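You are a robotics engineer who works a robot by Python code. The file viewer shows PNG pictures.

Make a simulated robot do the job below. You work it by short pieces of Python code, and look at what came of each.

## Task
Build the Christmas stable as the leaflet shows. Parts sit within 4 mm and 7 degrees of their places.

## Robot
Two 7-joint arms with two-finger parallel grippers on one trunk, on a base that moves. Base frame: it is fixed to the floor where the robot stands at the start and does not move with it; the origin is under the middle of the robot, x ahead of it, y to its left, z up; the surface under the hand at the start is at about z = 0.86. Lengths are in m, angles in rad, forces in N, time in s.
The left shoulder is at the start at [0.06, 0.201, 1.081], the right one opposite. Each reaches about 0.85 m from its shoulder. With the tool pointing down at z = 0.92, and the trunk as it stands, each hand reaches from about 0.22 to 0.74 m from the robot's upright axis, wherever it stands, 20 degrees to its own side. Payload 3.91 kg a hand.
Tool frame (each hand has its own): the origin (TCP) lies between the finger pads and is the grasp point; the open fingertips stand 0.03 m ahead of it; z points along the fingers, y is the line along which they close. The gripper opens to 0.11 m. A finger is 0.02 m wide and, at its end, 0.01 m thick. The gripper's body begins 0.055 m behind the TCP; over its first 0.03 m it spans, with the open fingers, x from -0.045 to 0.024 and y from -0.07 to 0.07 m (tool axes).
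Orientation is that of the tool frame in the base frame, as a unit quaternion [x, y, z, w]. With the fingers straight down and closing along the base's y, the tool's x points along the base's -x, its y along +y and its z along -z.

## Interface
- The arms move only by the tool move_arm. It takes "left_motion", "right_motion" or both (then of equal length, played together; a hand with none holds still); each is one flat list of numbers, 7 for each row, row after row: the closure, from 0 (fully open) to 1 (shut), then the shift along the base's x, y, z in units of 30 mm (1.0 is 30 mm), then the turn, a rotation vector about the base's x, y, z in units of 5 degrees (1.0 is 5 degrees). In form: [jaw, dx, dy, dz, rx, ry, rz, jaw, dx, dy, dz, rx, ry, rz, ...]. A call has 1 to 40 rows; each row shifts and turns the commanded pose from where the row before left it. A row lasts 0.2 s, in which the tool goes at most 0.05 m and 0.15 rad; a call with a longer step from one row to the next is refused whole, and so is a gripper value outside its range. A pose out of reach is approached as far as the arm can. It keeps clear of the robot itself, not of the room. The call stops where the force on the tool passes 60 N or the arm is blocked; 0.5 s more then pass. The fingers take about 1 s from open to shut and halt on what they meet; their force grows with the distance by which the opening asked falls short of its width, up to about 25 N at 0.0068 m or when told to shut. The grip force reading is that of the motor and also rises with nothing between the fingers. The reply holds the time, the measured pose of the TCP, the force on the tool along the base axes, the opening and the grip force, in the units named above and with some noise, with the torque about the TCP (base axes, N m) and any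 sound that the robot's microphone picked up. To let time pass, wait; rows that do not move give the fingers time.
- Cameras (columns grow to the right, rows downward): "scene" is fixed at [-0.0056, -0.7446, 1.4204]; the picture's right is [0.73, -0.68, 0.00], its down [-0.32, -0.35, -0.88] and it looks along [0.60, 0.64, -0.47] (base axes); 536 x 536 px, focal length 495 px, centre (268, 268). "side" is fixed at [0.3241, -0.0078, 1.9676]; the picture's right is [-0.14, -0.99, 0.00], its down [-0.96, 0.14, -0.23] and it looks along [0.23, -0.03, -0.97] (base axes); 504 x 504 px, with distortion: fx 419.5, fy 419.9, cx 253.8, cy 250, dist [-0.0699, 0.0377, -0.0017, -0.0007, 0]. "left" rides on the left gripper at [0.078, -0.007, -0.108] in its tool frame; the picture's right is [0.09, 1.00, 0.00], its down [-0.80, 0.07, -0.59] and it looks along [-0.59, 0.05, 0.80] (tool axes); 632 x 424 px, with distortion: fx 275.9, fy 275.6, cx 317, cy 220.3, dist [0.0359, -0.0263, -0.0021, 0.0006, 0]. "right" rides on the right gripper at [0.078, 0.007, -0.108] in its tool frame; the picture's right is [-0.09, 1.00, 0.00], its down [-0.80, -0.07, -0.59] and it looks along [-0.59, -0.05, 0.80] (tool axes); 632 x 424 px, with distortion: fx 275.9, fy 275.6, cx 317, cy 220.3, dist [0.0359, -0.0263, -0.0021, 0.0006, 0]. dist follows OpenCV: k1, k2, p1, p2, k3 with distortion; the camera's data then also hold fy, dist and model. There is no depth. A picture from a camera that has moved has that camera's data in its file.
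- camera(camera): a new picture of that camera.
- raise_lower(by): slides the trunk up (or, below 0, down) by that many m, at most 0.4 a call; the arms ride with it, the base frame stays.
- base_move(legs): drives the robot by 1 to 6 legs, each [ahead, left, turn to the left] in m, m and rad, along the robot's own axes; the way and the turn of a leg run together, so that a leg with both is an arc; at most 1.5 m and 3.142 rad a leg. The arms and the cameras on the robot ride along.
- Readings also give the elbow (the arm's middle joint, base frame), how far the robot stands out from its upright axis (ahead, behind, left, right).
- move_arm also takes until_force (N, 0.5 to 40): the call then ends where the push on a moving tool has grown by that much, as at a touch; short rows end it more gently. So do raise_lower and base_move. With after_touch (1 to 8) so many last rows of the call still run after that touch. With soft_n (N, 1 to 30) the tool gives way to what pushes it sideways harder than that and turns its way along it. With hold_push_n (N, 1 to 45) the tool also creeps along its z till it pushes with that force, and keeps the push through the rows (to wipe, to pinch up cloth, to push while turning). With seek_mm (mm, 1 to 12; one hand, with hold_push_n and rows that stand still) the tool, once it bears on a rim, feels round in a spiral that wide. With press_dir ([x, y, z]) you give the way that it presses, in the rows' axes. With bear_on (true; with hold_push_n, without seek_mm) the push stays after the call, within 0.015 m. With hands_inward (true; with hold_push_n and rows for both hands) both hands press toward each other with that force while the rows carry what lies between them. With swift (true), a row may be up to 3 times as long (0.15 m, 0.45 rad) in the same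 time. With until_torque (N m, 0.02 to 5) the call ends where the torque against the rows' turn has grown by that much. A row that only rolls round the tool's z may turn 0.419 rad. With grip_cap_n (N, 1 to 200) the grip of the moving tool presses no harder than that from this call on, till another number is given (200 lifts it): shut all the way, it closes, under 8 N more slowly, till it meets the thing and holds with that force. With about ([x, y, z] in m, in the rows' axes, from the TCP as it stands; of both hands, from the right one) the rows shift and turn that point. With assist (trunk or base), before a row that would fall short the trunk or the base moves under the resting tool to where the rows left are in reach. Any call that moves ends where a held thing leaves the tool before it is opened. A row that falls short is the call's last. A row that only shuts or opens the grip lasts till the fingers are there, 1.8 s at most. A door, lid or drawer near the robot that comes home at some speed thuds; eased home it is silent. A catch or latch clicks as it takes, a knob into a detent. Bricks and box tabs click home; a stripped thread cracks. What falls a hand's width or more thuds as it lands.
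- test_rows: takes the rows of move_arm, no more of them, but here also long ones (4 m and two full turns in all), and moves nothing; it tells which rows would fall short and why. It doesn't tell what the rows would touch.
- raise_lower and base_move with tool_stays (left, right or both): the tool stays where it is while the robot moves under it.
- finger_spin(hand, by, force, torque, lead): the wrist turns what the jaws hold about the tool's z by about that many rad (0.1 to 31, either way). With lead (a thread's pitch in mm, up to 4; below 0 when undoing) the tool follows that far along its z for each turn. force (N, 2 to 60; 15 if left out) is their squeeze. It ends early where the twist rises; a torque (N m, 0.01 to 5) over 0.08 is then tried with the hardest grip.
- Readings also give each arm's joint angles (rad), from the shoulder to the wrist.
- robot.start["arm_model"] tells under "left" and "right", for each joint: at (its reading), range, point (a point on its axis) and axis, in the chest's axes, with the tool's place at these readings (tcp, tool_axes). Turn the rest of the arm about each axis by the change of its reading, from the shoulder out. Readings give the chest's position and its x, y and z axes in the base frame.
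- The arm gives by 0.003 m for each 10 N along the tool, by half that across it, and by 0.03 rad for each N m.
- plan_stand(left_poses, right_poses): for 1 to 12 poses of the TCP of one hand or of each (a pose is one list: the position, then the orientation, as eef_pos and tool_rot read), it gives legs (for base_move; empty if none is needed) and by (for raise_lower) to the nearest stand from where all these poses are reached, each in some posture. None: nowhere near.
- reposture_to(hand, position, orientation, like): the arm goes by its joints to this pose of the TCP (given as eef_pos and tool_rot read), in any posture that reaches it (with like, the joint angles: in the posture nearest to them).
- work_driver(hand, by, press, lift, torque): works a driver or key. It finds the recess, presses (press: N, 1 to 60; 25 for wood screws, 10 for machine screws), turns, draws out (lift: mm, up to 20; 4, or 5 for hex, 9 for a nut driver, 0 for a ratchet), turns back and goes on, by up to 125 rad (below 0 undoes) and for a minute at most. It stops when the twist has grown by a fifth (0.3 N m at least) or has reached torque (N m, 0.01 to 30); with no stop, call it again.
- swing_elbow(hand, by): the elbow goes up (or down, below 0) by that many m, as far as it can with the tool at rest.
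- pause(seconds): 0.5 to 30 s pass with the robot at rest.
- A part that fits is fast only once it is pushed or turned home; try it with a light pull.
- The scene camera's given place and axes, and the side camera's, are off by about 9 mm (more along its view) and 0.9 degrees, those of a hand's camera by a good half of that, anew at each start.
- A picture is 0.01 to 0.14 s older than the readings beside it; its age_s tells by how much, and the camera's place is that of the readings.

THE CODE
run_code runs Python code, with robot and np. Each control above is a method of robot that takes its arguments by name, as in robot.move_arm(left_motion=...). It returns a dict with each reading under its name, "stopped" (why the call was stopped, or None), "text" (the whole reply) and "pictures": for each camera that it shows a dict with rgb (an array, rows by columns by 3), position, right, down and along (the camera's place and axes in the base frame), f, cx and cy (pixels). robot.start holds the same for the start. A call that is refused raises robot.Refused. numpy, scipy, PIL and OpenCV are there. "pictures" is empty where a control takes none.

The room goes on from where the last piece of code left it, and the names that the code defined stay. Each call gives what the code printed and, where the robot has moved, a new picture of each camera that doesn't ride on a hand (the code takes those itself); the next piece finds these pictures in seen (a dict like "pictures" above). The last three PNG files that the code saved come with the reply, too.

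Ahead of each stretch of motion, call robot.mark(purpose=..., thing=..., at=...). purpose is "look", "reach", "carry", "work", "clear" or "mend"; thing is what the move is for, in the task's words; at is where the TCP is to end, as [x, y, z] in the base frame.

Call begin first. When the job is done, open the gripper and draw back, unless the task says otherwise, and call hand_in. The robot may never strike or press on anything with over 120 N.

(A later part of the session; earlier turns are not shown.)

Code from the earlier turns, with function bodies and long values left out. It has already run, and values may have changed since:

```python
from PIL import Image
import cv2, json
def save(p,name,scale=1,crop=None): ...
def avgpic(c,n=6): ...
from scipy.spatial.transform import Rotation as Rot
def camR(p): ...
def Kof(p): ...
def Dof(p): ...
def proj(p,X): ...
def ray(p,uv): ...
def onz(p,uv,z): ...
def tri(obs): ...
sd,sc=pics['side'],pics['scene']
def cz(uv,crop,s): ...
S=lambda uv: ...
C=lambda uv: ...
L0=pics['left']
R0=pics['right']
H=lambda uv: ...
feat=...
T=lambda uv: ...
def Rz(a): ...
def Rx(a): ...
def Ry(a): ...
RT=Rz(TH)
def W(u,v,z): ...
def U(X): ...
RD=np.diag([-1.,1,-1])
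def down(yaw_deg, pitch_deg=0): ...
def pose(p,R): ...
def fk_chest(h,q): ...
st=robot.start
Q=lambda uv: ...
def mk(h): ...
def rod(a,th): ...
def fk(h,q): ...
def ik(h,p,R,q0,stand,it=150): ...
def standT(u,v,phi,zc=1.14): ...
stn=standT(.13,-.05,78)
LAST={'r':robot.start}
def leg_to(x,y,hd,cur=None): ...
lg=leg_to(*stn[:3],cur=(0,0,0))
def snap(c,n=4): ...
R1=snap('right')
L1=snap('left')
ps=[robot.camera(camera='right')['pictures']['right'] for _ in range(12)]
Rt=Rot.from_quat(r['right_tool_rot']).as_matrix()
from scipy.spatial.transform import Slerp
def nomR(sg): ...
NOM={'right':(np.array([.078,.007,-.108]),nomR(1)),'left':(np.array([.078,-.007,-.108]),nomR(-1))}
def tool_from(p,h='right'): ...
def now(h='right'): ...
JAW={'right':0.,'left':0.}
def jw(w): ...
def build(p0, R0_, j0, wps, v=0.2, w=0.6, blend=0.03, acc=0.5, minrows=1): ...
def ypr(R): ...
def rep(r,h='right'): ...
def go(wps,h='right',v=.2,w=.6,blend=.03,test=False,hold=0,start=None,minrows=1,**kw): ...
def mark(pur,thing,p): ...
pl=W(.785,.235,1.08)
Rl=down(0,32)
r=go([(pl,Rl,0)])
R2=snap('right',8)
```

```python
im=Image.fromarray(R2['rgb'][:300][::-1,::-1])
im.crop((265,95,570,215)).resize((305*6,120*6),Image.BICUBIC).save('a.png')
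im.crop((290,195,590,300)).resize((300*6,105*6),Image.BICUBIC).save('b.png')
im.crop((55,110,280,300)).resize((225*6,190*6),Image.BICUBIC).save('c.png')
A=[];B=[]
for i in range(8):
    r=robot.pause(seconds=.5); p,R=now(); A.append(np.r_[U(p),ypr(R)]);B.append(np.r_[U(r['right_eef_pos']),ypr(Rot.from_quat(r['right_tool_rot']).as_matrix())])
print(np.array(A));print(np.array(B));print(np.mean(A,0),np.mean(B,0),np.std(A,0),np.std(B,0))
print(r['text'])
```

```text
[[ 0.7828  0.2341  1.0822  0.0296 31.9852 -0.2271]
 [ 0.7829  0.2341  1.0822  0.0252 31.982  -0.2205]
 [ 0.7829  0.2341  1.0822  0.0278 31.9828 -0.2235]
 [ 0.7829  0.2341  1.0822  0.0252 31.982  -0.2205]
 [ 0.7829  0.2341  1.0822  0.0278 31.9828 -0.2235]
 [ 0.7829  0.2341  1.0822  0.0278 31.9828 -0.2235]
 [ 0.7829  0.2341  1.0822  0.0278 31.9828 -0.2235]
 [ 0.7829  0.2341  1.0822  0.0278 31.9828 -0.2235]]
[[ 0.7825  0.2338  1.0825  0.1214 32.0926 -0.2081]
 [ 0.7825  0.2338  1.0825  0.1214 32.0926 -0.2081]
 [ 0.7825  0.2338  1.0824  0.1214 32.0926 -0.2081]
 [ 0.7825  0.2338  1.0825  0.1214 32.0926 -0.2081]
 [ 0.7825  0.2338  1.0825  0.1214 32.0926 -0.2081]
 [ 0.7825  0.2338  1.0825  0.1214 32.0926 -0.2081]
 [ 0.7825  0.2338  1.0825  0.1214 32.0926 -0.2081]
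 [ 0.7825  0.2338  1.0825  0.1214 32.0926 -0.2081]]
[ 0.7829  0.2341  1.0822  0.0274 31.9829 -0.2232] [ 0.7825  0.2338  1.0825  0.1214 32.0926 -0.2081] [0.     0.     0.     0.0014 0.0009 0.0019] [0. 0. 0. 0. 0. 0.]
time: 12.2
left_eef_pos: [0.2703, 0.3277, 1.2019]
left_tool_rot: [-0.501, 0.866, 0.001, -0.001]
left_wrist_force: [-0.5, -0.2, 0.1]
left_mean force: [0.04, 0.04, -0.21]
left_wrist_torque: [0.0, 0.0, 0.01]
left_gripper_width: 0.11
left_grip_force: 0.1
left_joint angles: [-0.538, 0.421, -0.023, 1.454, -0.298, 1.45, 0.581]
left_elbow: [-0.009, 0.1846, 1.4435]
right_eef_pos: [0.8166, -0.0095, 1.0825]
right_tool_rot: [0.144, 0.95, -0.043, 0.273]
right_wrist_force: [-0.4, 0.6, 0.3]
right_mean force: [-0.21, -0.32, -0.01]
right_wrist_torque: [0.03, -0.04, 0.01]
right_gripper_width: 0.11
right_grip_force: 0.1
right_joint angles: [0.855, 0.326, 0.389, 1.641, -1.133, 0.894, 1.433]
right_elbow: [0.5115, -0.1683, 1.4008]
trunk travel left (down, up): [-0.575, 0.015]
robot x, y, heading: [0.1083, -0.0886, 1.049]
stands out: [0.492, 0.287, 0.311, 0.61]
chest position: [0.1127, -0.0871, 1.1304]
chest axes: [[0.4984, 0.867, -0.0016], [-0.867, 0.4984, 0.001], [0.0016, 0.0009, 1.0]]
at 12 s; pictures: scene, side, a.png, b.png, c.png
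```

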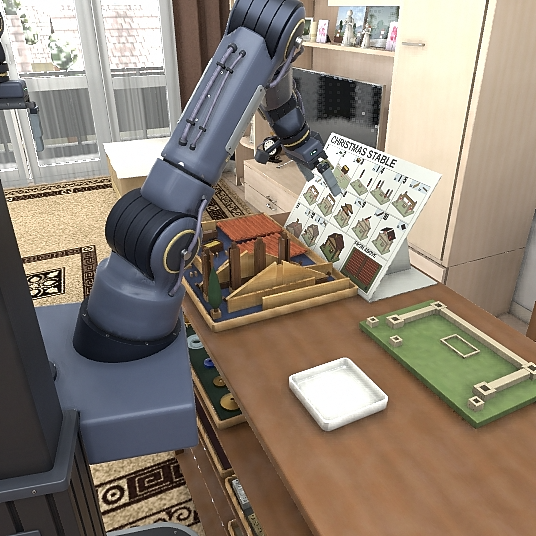

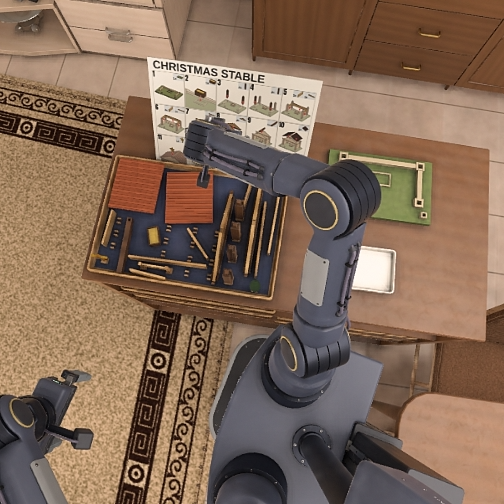

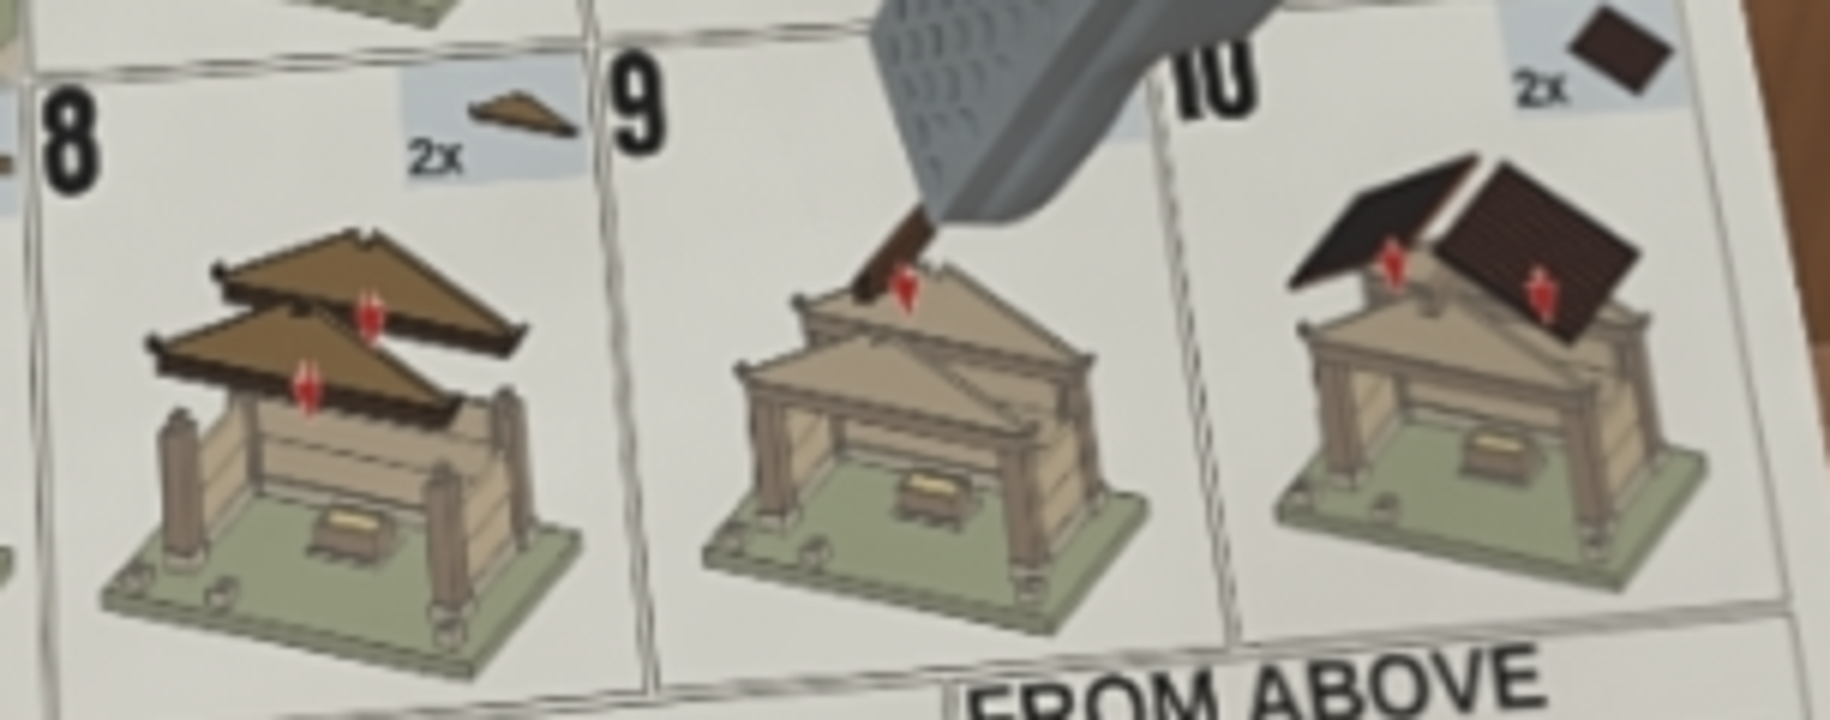

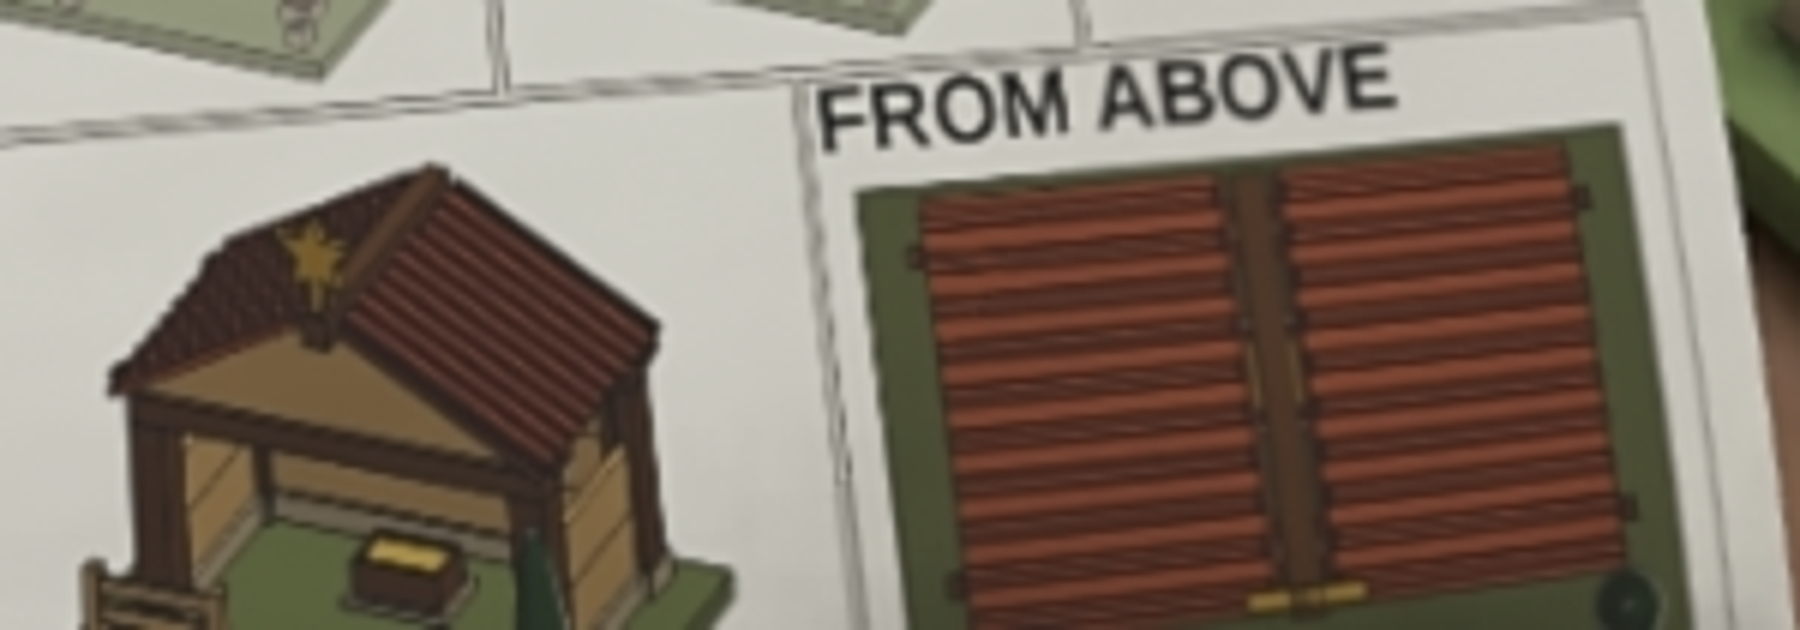

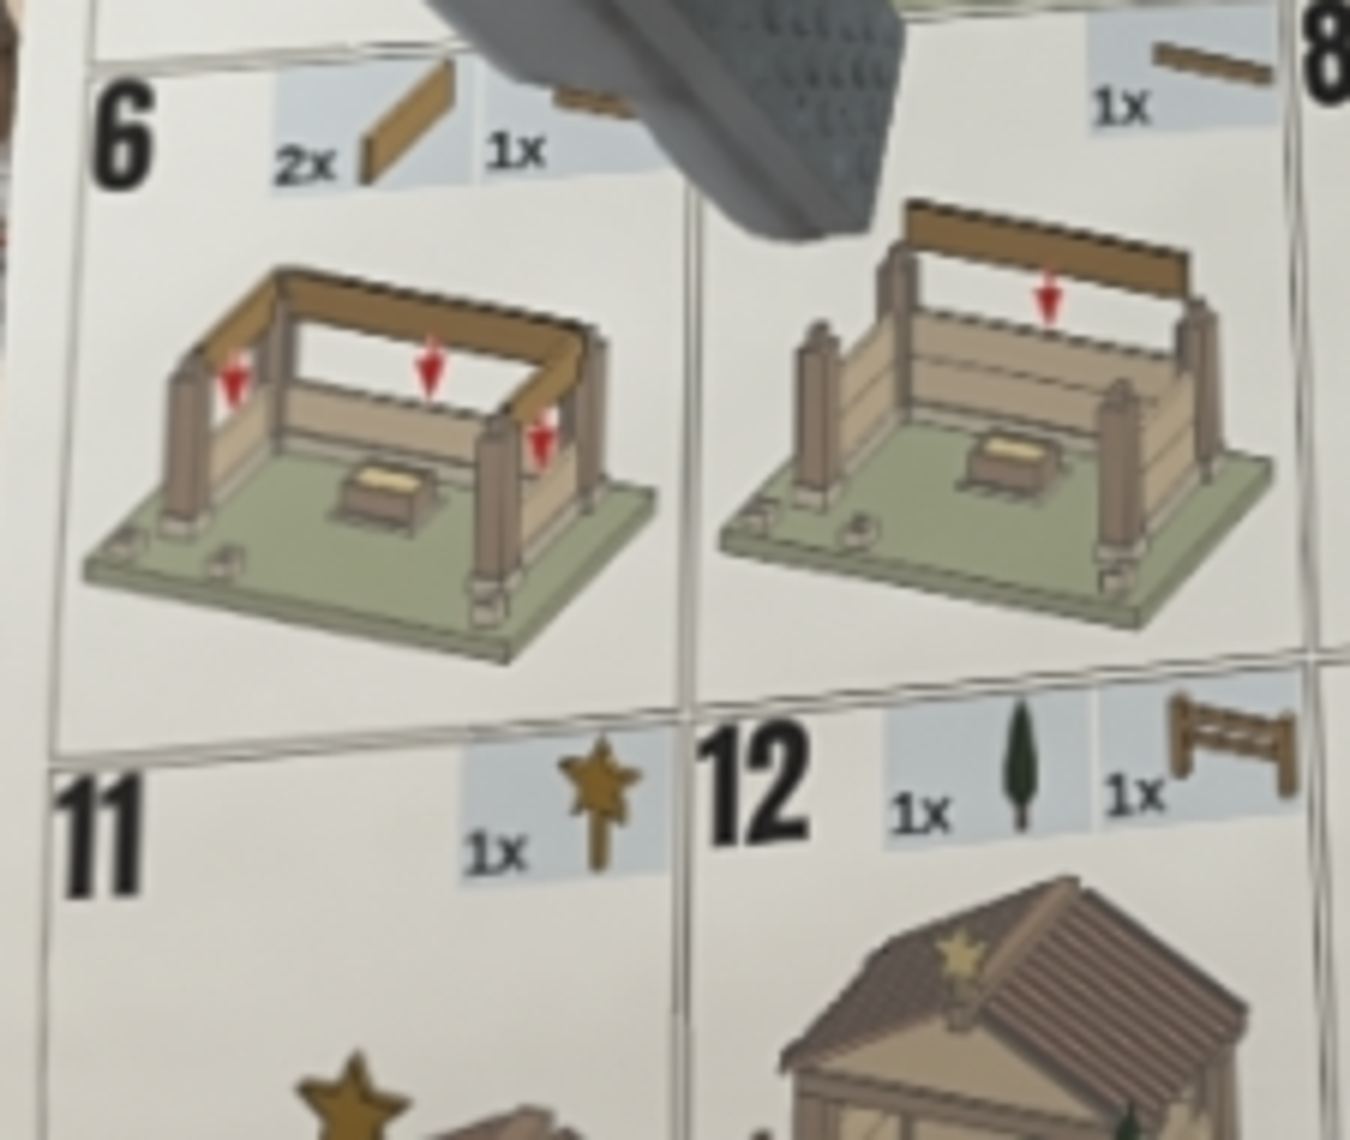

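```python
V={'R0':R0,'R1':R1,'R2':R2,'L0':L0,'L1':L1,'sd0':sd,'sc0':sc,'sd1':avgpic('side',8),'sc1':avgpic('scene',8)}
def settle(h='right'):
    LAST['r']=robot.pause(seconds=.5); return LAST['r']
def shot(name,h='right',n=6,wait=True):
    if wait: settle()
    V[name]=avgpic(h,n); V[name]['jaw_w']=LAST['r'][h+'_gripper_width']; return V[name]
def show(p,name='r.png',s=2.5,crop=(0,0,632,290)): save(V[p] if isinstance(p,str) else p,name,s,crop)
mark('reach','manger',W(.57,.405,.89))
r=go([(W(.64,.33,1.07),down(8,6),0)])
shot('R3'); show('R3','a.png',3)
r=go([(W(.57,.405,.99),down(18,0),jw(.07))])
shot('R4'); show('R4','b.png',3)
```

```text
t 14.4 uvz [0.6411 0.3269 1.0693] ypr [ 8.11  5.96 -0.17] F [-0.1  0.2  0.6] T [ 0.02 -0.02 -0.03] w 0.11 g 0.1 q [ 0.7   0.47  0.56  1.5  -0.74  1.2   1.27] stop None right joints allow a turn about the tool's z of: [1.92, -4.538]
t 17.3 uvz [0.5709 0.4089 0.9878] ypr [17.7  -0.08  0.11] F [-0.2  0.4  0.2] T [ 0.03 -0.03  0.01] w 0.0705 g 0.0 q [ 0.54  0.78  0.56  1.38 -0.82  1.17  1.3 ] stop None right joints allow a turn about the tool's z of: [2.793, -4.363]
at 18 s; pictures: scene, side, a.png, b.png
```

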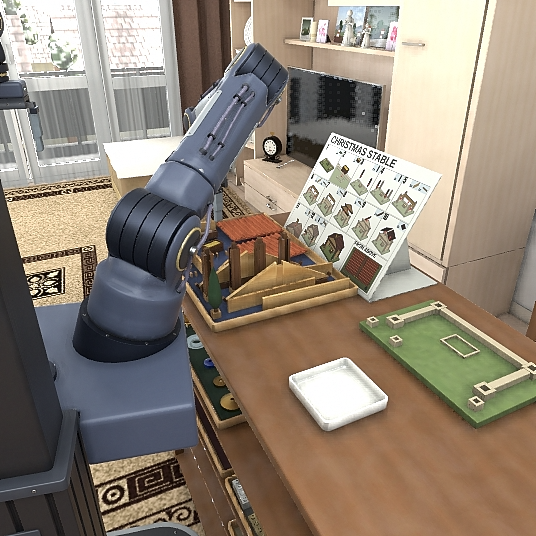

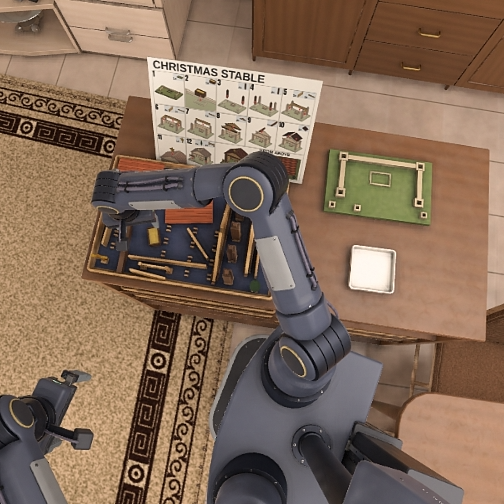

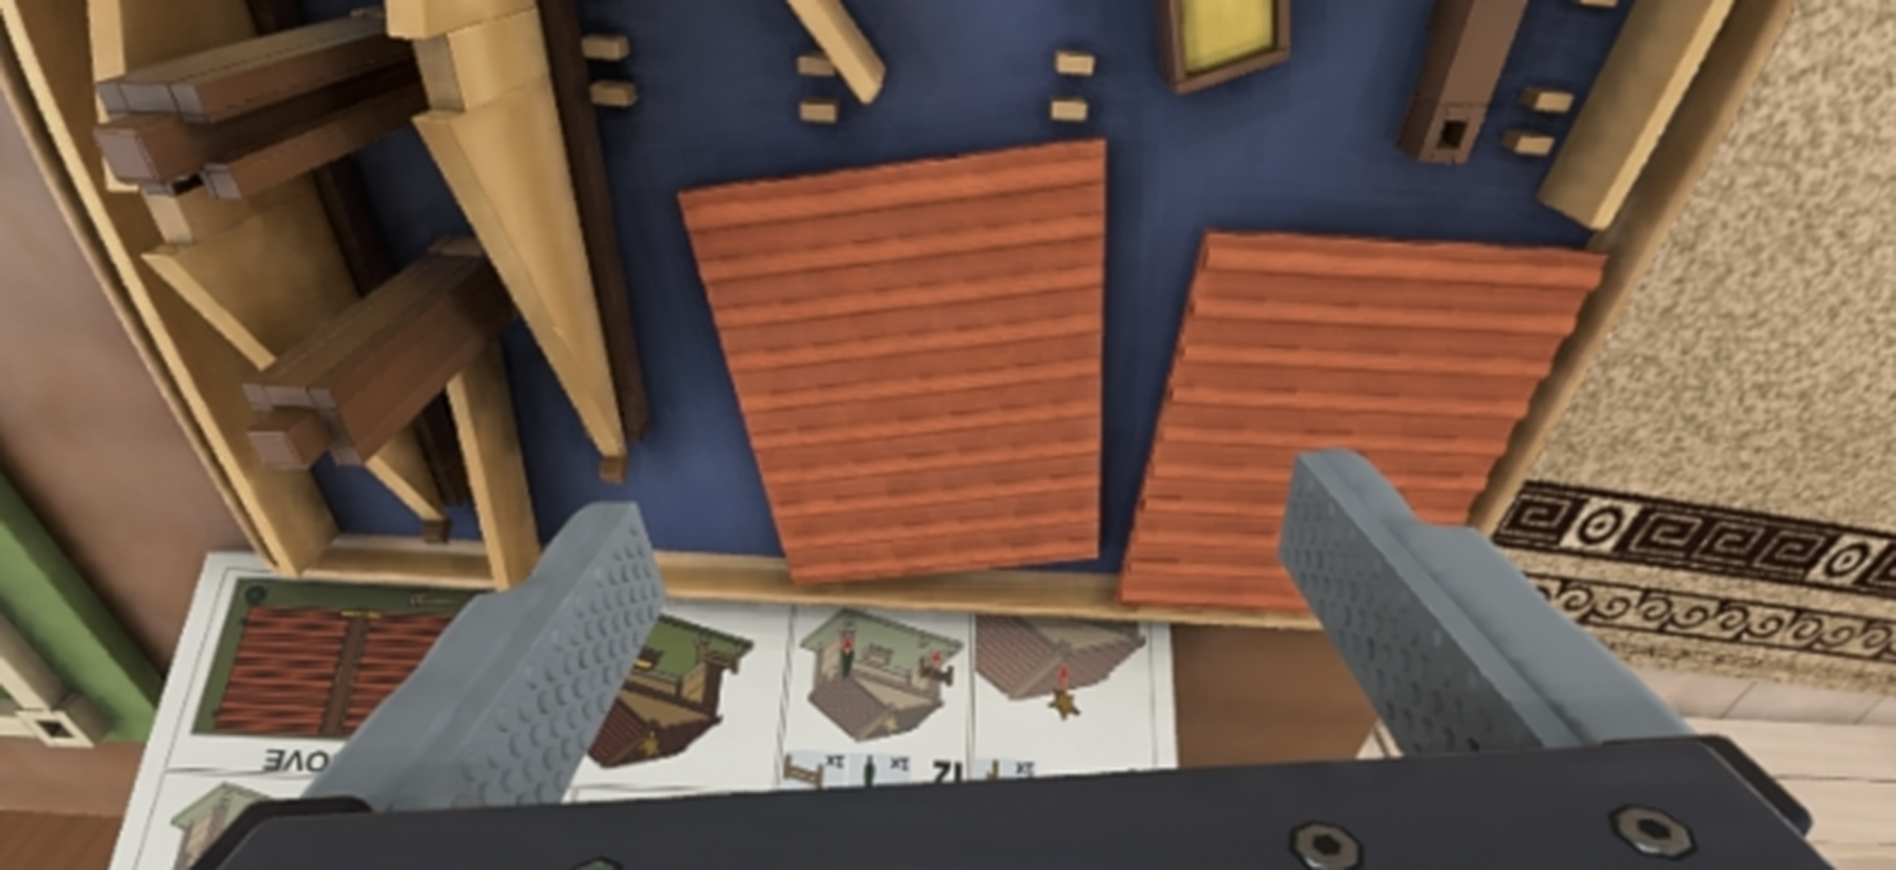

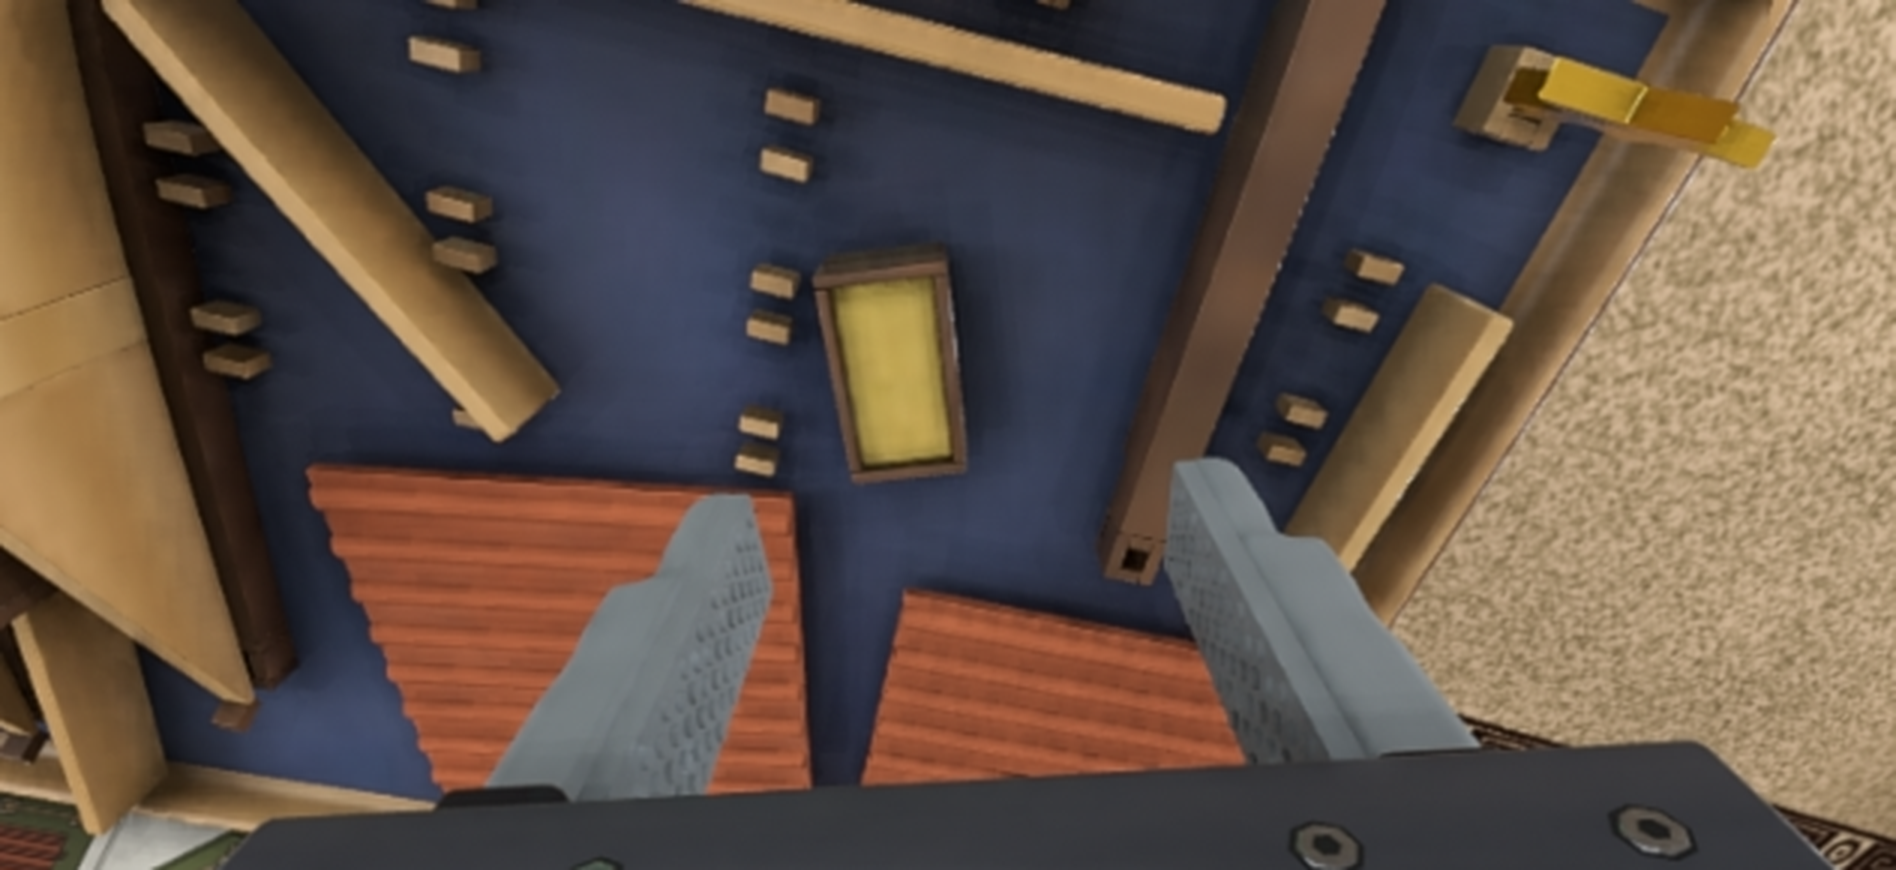

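```python
CAL={k:np.zeros(6) for k in ['R','L','sd','sc']}
def ctype(n): return 'sd' if n.startswith('sd') else 'sc' if n.startswith('sc') else n[0]
VC={}
def cam(n,cal=None,vc=None):
    p=V[n]; c=(cal or CAL)[ctype(n)]; R=camR(p); q=dict(p)
    q['position']=p['position']+R@c[:3]; R2_=R@Rot.from_rotvec(c[3:]).as_matrix()
    d=(VC if vc is None else vc).get(n)
    if d is not None: q['position']=q['position']+d[:3]; R2_=Rot.from_rotvec(d[3:]).as_matrix()@R2_
    q['right'],q['down'],q['along']=R2_.T; return q
def handmask(n):
    p=V[n]; m=np.full(p['rgb'].shape[:2],255,np.uint8)
    if ctype(n) in 'RL':
        m[238:]=0
        g=p['rgb'].astype(int)
        if p.get('jaw_w',.11)>.1:
            polys=[[(60,275),(155,190),(195,160),(225,160),(232,200),(205,275)],[(420,140),(450,140),(495,170),(600,260),(460,260),(420,190)]] if ctype(n)=='R' else [[(110,275),(170,195),(205,168),(235,168),(235,215),(205,280)],[(400,185),(440,185),(530,300),(430,300),(400,225)]]
            for pl_ in polys: cv2.fillPoly(m,[np.array(pl_)],0)
        else: m[140:,140:510]=0
    return m
def warp(p,O,ex,ey,nx,ny,res,img=None,interp=cv2.INTER_CUBIC):
    gx,gy=np.meshgrid(np.arange(nx)*res,np.arange(ny)*res); X=O+gx.reshape(-1,1)*ex+gy.reshape(-1,1)*ey
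    Xc=(X-p['position'])@camR(p); uv=proj(p,X); bad=(Xc[:,2]<.02)|(np.hypot(Xc[:,0],Xc[:,1])>1.5*Xc[:,2]); uv[bad]=-100
    uv=uv.reshape(ny,nx,2).astype(np.float32)
    return cv2.remap(p['rgb'] if img is None else img,uv[...,0],uv[...,1],interp)
TL=np.array([1.0524,0.1428,1.1006]);TR=np.array([0.9181,-0.2661,1.1045]);BRl=np.array([0.7762,-0.2205,0.8373])
ex=(TR-TL)/np.linalg.norm(TR-TL); ey=BRl-TR; ey-=ex*(ey@ex); ey/=np.linalg.norm(ey)
ims=[warp(cam(n),TL,ex,ey,430,305,.001) for n in ['R1','R2','R3','sd0','sc1','sd1']]
Image.fromarray(np.vstack([np.hstack(ims[:3]),np.hstack(ims[3:])])).save('a.png')
ims=[warp(cam(n),W(.9,1.6,0),W(0,-1,0),W(-1,0,0),400,300,.004) for n in ['R0','R1','L0','L1','sd0','sc1']]
Image.fromarray(np.vstack([np.hstack(ims[:3]),np.hstack(ims[3:])])).save('b.png')
```

```text
at 18 s; pictures: a.png, b.png
```

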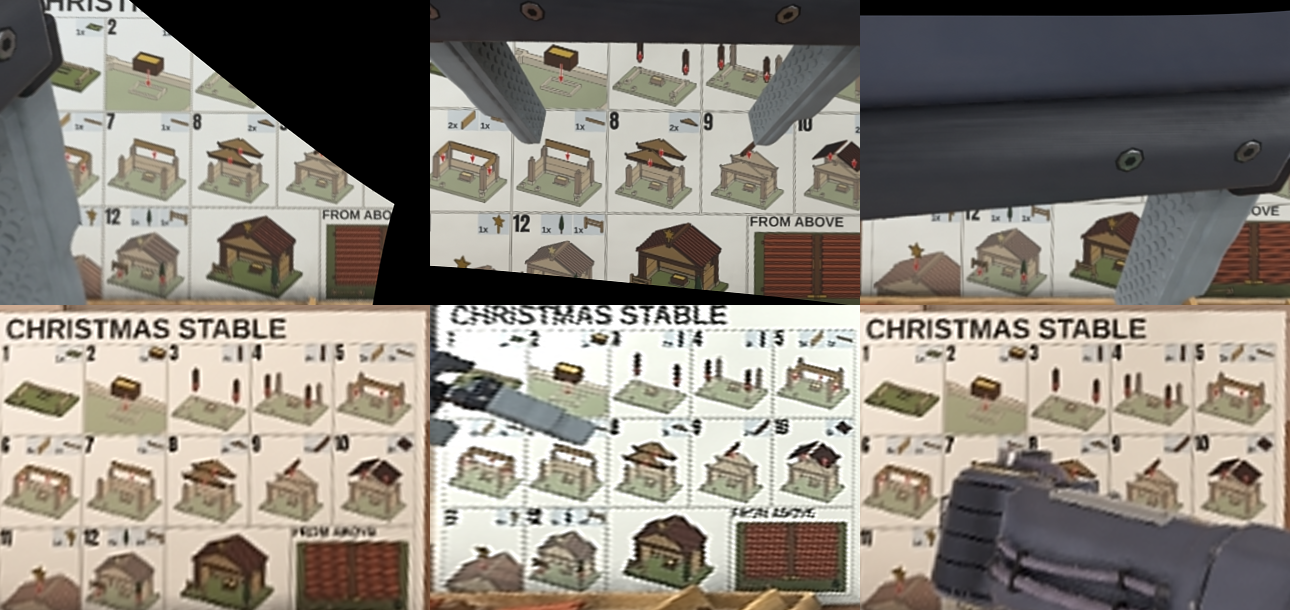

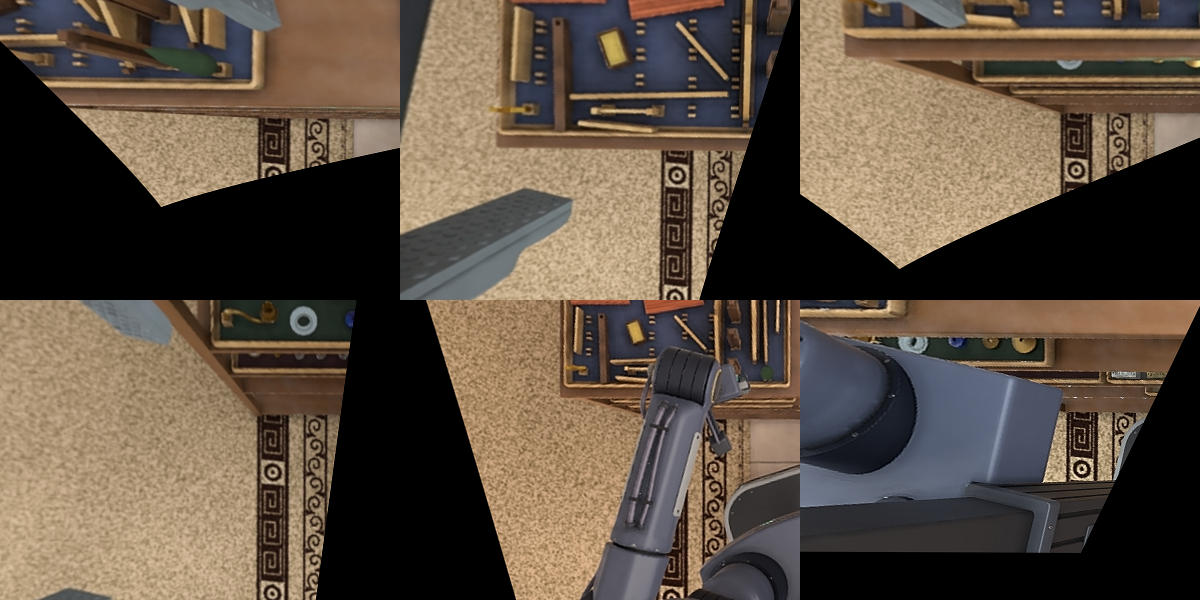

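```python
from scipy.sparse import lil_matrix
def gray(im,s): 
    g=cv2.cvtColor(im,cv2.COLOR_RGB2GRAY).astype(np.float32); return cv2.GaussianBlur(g,(0,0),s)-cv2.GaussianBlur(g,(0,0),8*s)
def planematch(names,O,ex,ey,nx,ny,res,ps=14,sr=20,step=18,thr=.8,blur=1.,minstd=4):
    cs={n:cam(n) for n in names}; G={n:gray(warp(cs[n],O,ex,ey,nx,ny,res),blur) for n in names}
    M={n:warp(cs[n],O,ex,ey,nx,ny,res,handmask(n),cv2.INTER_NEAREST) for n in names}; out=[]
    for y in range(ps+1,ny-ps-1,step):
        for x in range(ps+1,nx-ps-1,step):
            ok=[n for n in names if M[n][y-ps:y+ps+1,x-ps:x+ps+1].min()>0]
            if len(ok)<2: continue
            ref=ok[0]; t=G[ref][y-ps:y+ps+1,x-ps:x+ps+1]
            gy,gx=np.gradient(t); ev=np.linalg.eigvalsh([[np.mean(gx*gx),np.mean(gx*gy)],[np.mean(gx*gy),np.mean(gy*gy)]])
            if t.std()<minstd or ev[0]<.2*ev[1]: continue
            ob={ref:proj(cs[ref],O+x*res*ex+y*res*ey)[0]}
            for n in ok[1:]:
                x0,y0=max(0,x-ps-sr),max(0,y-ps-sr); Sx=G[n][y0:y+ps+sr+1,x0:x+ps+sr+1]
                c=cv2.matchTemplate(Sx,t,cv2.TM_CCOEFF_NORMED); _,mx,_,(i,j)=cv2.minMaxLoc(c)
                if mx<thr or i in(0,c.shape[1]-1) or j in(0,c.shape[0]-1): continue
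                di=.5*(c[j,i-1]-c[j,i+1])/(c[j,i-1]-2*c[j,i]+c[j,i+1]); dj=.5*(c[j-1,i]-c[j+1,i])/(c[j-1,i]-2*c[j,i]+c[j+1,i])
                ob[n]=proj(cs[n],O+(x0+ps+i+di)*res*ex+(y0+ps+j+dj)*res*ey)[0]
            if len(ob)>1: out.append(ob)
    return out
def P3(uv,s=3,c=(0,0)): return np.array(cz(uv,c,s))
MAN={}
def add(k,**o): MAN.setdefault(k,{}).update({n:np.array(uv,float) for n,uv in o.items()})
add('roofA_fr',R3=P3((679,192)),R4=P3((307,466)),R1=P3((601,194),2.5),sd0=T((829,467)))
add('roofA_fl',R3=P3((1106,139)),R4=P3((792,492)),R1=P3((710,378),2.5),sd0=T((540,471)))
add('roofA_br',R3=P3((792,583)),R1=P3((414,303),2.5),sd0=T((829,157)))
add('roofA_bl',R3=P3((1098,556)),sd0=T((552,163)))
add('roofB_fr',R3=P3((1206,232)),R4=P3((904,591)),R1=P3((699,432),2.5),sd0=T((474,414)))
add('roofB_fl',R3=P3((1608,256)),R1=P3((757,565),2.5),sd0=T((199,372)))
add('roofB_br',R3=P3((1119,603)),sd0=T((538,117)))
add('roofB_bl',R1=P3((597,610),2.5),sd0=T((268,76)))
add('ridgehole',R3=P3((1453,131)),R4=P3((1135,559)),R1=P3((763,492),2.5),sd0=T((326,448)))
add('manger_fr',R3=P3((1180,95)),R4=P3((852,483)))
add('manger_fl',R3=P3((1290,58)),R4=P3((967,470)))
add('peg1',R3=P3((1074,62)),R4=P3((759,423)),R1=P3((726,354),2.5))
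add('peg2',R3=P3((1069,109)),R4=P3((755,464)),R1=P3((712,357),2.5))
add('peg3',R3=P3((1553,101)),R4=P3((1306,412)))
add('peg4',R3=P3((1532,145)),R4=P3((1285,453)))
add('peg5',R3=P3((601,47)),R4=P3((217,320)))
add('peg6',R3=P3((608,95)),R4=P3((230,365)))
nm={id(sd):'sd0',id(sc):'sc0',id(L0):'L0',id(R0):'R0'}
for k,o in feat.items(): add('s_'+k,**{nm[id(p)]:uv for p,uv in o})
def BA(tracks,vsig=None,prior=(.005,.009),verbose=True):
    names=sorted({n for t in tracks for n in t}); hv=[n for n in names if ctype(n) in 'RL'] if vsig else []
    cs={n:cam(n) for n in names}; X0=np.array([tri([(cs[n],uv) for n,uv in t.items()])[0] for t in tracks])
    idx={n:([i for i,t in enumerate(tracks) if n in t],np.array([t[n] for t in tracks if n in t])) for n in names}
    keys=list(CAL); nc=24+6*len(hv)
    def un(x): return {k:x[6*i:6*i+6] for i,k in enumerate(keys)},{n:x[24+6*i:30+6*i] for i,n in enumerate(hv)}
    sig=np.r_[np.tile([prior[0]]*3+[prior[1]]*3,2),np.tile([.012]*3+[.016]*3,2),np.tile([vsig[0]]*3+[vsig[1]]*3,len(hv)) if hv else []]
    def resid(c,X):
        cal,vc=un(c); return [(proj(cam(n,cal,vc),X[idx[n][0]])-idx[n][1])/.3 for n in names]
    c=np.r_[np.concatenate([CAL[k] for k in keys]),np.zeros(6*len(hv))]; X=X0.copy(); N=len(X)
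    for it in range(12):
        r0=resid(c,X); Jc=np.stack([np.concatenate(resid(c+1e-6*np.eye(nc)[k],X))-np.concatenate(r0) for k in range(nc)],-1)/1e-6
        Jx=np.stack([np.concatenate(resid(c,X+1e-6*np.eye(3)[k]))-np.concatenate(r0) for k in range(3)],-1)/1e-6
        rr=np.concatenate(r0); pid=np.concatenate([idx[n][0] for n in names]).astype(int)
        wt=1/(1+(rr**2).sum(1)/(max(4,400/3**it)))
        Hxx=np.zeros((N,3,3));Hxc=np.zeros((N,3,nc));gx=np.zeros((N,3))
        np.add.at(Hxx,pid,np.einsum('n,nia,nib->nab',wt,Jx,Jx));np.add.at(Hxc,pid,np.einsum('n,nia,nib->nab',wt,Jx,Jc));np.add.at(gx,pid,np.einsum('n,nia,ni->na',wt,Jx,rr))
        Hcc=np.einsum('n,nia,nib->ab',wt,Jc,Jc)+np.diag(1/sig**2); gc=np.einsum('n,nia,ni->a',wt,Jc,rr)+c/sig**2
        Hi=np.linalg.inv(Hxx+1e2*np.eye(3)); Sx=Hcc-np.einsum('nac,nab,nbd->cd',Hxc,Hi,Hxc); g=gc-np.einsum('nac,nab,nb->c',Hxc,Hi,gx)
        dc=-np.linalg.solve(Sx,g); X=X-np.einsum('nab,nb->na',Hi,gx+Hxc@dc); c=c+dc
    cal,vc=un(c); sdv=np.sqrt(np.diag(np.linalg.inv(Sx))); r0=resid(c,X)
    if verbose:
        for i,k in enumerate(keys): print(k,(cal[k][:3]*1e3).round(1),np.degrees(cal[k][3:]).round(2),'+-',(sdv[6*i:6*i+3]*1e3).round(1),np.degrees(sdv[6*i+3:6*i+6]).round(2))
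        for n,e in zip(names,r0): print(n,len(e),'med px',round(float(np.median(np.linalg.norm(e,axis=1))*.3),2),('d',(U(vc[n][:3])*1e3).round(1),np.degrees(U(vc[n][3:])).round(2)) if n in vc else '')
    return cal,vc,X
LF=planematch(['R2','R1','R3','sd0','sc1'],TL,ex,ey,430,305,.001,ps=16,sr=22,thr=.7,blur=1.6)
CP=planematch(['L1','R1','L0','R0','sd0','sc1'],W(.9,1.6,0),W(0,-1,0),W(-1,0,0),400,300,.004,ps=12,sr=16,step=20,thr=.6,blur=1.)
print(len(LF),len(CP))
cal,vc,X=BA(list(MAN.values())+LF+CP)
for k,x in zip(MAN,X): print(k,U(x))
```

```text
234 116
R [-4.3  2.2 10.3] [-0.    0.39 -0.34] +- [0.4 0.5 0.3] [0.03 0.04 0.04]
L [ -3.7  -3.1 -12. ] [0.29 0.23 0.34] +- [1.1 0.9 0.9] [0.05 0.05 0.04]
sd [-0.2  0.5  0.3] [0.09 0.62 0.22] +- [1.3 1.  1. ] [0.04 0.06 0.05]
sc [-4.8 -2.1 -3.3] [ 0.52 -0.59  0.33] +- [1.7 1.6 1.2] [0.07 0.08 0.04]
L0 76 med px 0.07 
L1 108 med px 0.06 
R0 29 med px 0.11 
R1 145 med px 0.19 
R2 114 med px 0.14 
R3 34 med px 0.16 
R4 12 med px 0.27 
sc0 7 med px 0.17 
sc1 231 med px 0.09 
sd0 259 med px 0.08 
roofA_fr [0.6336 0.24   0.8736]
roofA_fl [0.6125 0.3692 0.8717]
roofA_br [0.778  0.2651 0.8798]
roofA_bl [0.7593 0.3933 0.8767]
roofB_fr [0.6355 0.4056 0.8736]
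roofB_fl [0.6339 0.5334 0.8798]
roofB_br [0.7785 0.4048 0.8833]
roofB_bl [0.7733 0.5275 0.8987]
ridgehole [0.6029 0.465  0.8864]
manger_fr [0.5987 0.3851 0.8856]
manger_fl [0.5892 0.4138 0.8833]
peg1 [0.5952 0.3573 0.8683]
peg2 [0.606  0.3576 0.8707]
peg3 [0.6188 0.6201 0.6753]
peg4 [0.6352 0.6092 0.692 ]
peg5 [0.5999 0.2224 0.8679]
peg6 [0.6117 0.2217 0.8668]
s_BL [ 0.8797 -0.0911  0.8901]
s_FL [ 0.7707 -0.0924  0.8885]
s_FR [ 0.7725 -0.3123  0.8891]
s_BR [ 0.8827 -0.3099  0.8875]
s_f1 [ 0.7318 -0.0736  0.8873]
s_f2 [ 0.7325 -0.1436  0.8873]
s_tree [ 0.7395 -0.3272  0.8886]
at 18 s; pictures: none, as the robot has not moved
```

```python
del MAN['peg3'],MAN['peg4']
CAL=cal
TL2,_=tri([(cam('sd0'),(147.5,57)),(cam('sc0'),(332,132))]);TR2,_=tri([(cam('sd0'),(323,81.5)),(cam('sc0'),(442,174.5))])
XL=X[len(MAN)+2:len(MAN)+2+len(LF)]; c0=np.median(XL,0)
for _ in range(3):
    nrm=np.linalg.svd(XL-XL.mean(0))[2][2]; d=(XL-XL.mean(0))@nrm; XL=XL[np.abs(d)<2.5*d.std()]
print(d.std(),U(nrm)); c0=XL.mean(0)
TL=TL2-nrm*((TL2-c0)@nrm); ex=np.cross([0,0,1],nrm); ex*=np.sign(ex@(TR2-TL2))/np.linalg.norm(ex); ey=np.cross(nrm,ex); ey*=-np.sign(ey[2])
print(U(TL),U(ex),U(ey))
LF=planematch(['R2','R1','R3','sd0','sc1'],TL,ex,ey,430,305,.001,ps=14,sr=4,thr=.8,blur=1.5)
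CP=planematch(['L1','R1','L0','R0','sd0','sc1'],W(.9,1.6,0),W(0,-1,0),W(-1,0,0),400,300,.004,ps=12,sr=4,step=20,thr=.6,blur=1.)
cal,vc,X=BA(list(MAN.values())+LF+CP,prior=(.007,.009)); CAL=cal
for k,x in zip(MAN,X): print(k,U(x))
print('floor z',np.median(X[-len(CP):,2]))
def overlay(n,segs,name='a.png',s=4,crop=None,pts=(),gam=1.,ret=False):
    p=cam(n); h_,w_=p['rgb'].shape[:2]; crop=crop or (0,0,w_,min(h_,290) if ctype(n) in 'RL' else h_); crop=tuple(int(c) for c in crop)
    src=(255*(p['rgb']/255.)**gam).astype(np.uint8)
    im=np.array(Image.fromarray(src).crop(crop).resize((int((crop[2]-crop[0])*s),int((crop[3]-crop[1])*s)),Image.BICUBIC))
    tf=lambda X:((proj(p,X)-crop[:2]+.5)*s-.5)
    for sg in segs:
        a,b=np.array(sg[0]),np.array(sg[1]); col=sg[2] if len(sg)>2 else (0,255,255)
        q=tf(a+np.linspace(0,1,8)[:,None]*(b-a))
        if np.abs(q).max()<2e4: cv2.polylines(im,[np.round(q*16).astype(np.int32)],False,col,1,cv2.LINE_AA,4)
    for X_ in pts: cv2.drawMarker(im,tuple(int(round(v)) for v in tf(X_)[0]),(255,0,255),cv2.MARKER_CROSS,12,1)
    if ret: return im
    Image.fromarray(im).save(name)
def box(c,R,sz,col=(0,255,255)):
    cs=[np.array(c)+R@(np.array([i,j,k])*sz/2) for i in(-1,1) for j in(-1,1) for k in(-1,1)]
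    return [(cs[a],cs[b],col) for a in range(8) for b in range(a+1,8) if a^b in(1,2,4)]
def fingers(n,w):
    p,R=tool_from(V[n],'right' if n[0]=='R' else 'left'); return sum([box(p+R@np.array([0,s*(w/2+.005),0]),R,np.array([.02,.01,.06]),(255,255,0)) for s in(-1,1)],[])
overlay('R4',fingers('R4',.0705),'a.png',5,(150,130,510,290)); overlay('R3',fingers('R3',.11),'b.png',4,(110,130,560,290))
```

```text
0.0007290054219959522 [ 0.8628 -0.0001 -0.5055]
[0.9391 0.4287 1.1245] [-0.0001 -1.      0.    ] [-0.5055  0.0001 -0.8628]
R [-4.   2.9 10.2] [ 0.02  0.32 -0.32] +- [0.4 0.5 0.3] [0.03 0.04 0.03]
L [ -3.8  -2.2 -11.6] [0.32 0.19 0.37] +- [1.1 0.9 0.9] [0.04 0.05 0.04]
sd [-0.7  1.4 -0.7] [0.14 0.65 0.22] +- [1.2 0.9 0.9] [0.04 0.05 0.04]
sc [-4.2 -1.6 -4.7] [ 0.55 -0.61  0.25] +- [1.6 1.4 1.2] [0.06 0.08 0.04]
L0 71 med px 0.07 
L1 103 med px 0.06 
R0 26 med px 0.1 
R1 133 med px 0.08 
R2 105 med px 0.04 
R3 27 med px 0.16 
R4 10 med px 0.2 
sc0 7 med px 0.14 
sc1 246 med px 0.04 
sd0 327 med px 0.05 
roofA_fr [0.6339 0.2401 0.874 ]
roofA_fl [0.6129 0.3694 0.872 ]
roofA_br [0.7781 0.2651 0.8806]
roofA_bl [0.7594 0.3933 0.8775]
roofB_fr [0.6359 0.4058 0.8739]
roofB_fl [0.6346 0.534  0.8795]
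roofB_br [0.7787 0.4047 0.8839]
roofB_bl [0.7739 0.5279 0.8987]
ridgehole [0.6034 0.4652 0.8867]
manger_fr [0.5991 0.3853 0.8859]
manger_fl [0.5896 0.414  0.8836]
peg1 [0.5955 0.3575 0.8687]
peg2 [0.6065 0.3577 0.871 ]
peg5 [0.6001 0.2225 0.8684]
peg6 [0.612  0.2218 0.8672]
s_BL [ 0.8802 -0.0914  0.8904]
s_FL [ 0.7712 -0.0926  0.8887]
s_FR [ 0.7733 -0.3127  0.8892]
s_BR [ 0.8834 -0.3104  0.888 ]
s_f1 [ 0.7323 -0.0739  0.8875]
s_f2 [ 0.733  -0.1439  0.8875]
s_tree [ 0.7402 -0.3278  0.8888]
floor z 0.01859881217791144
at 18 s; pictures: a.png, b.png
```

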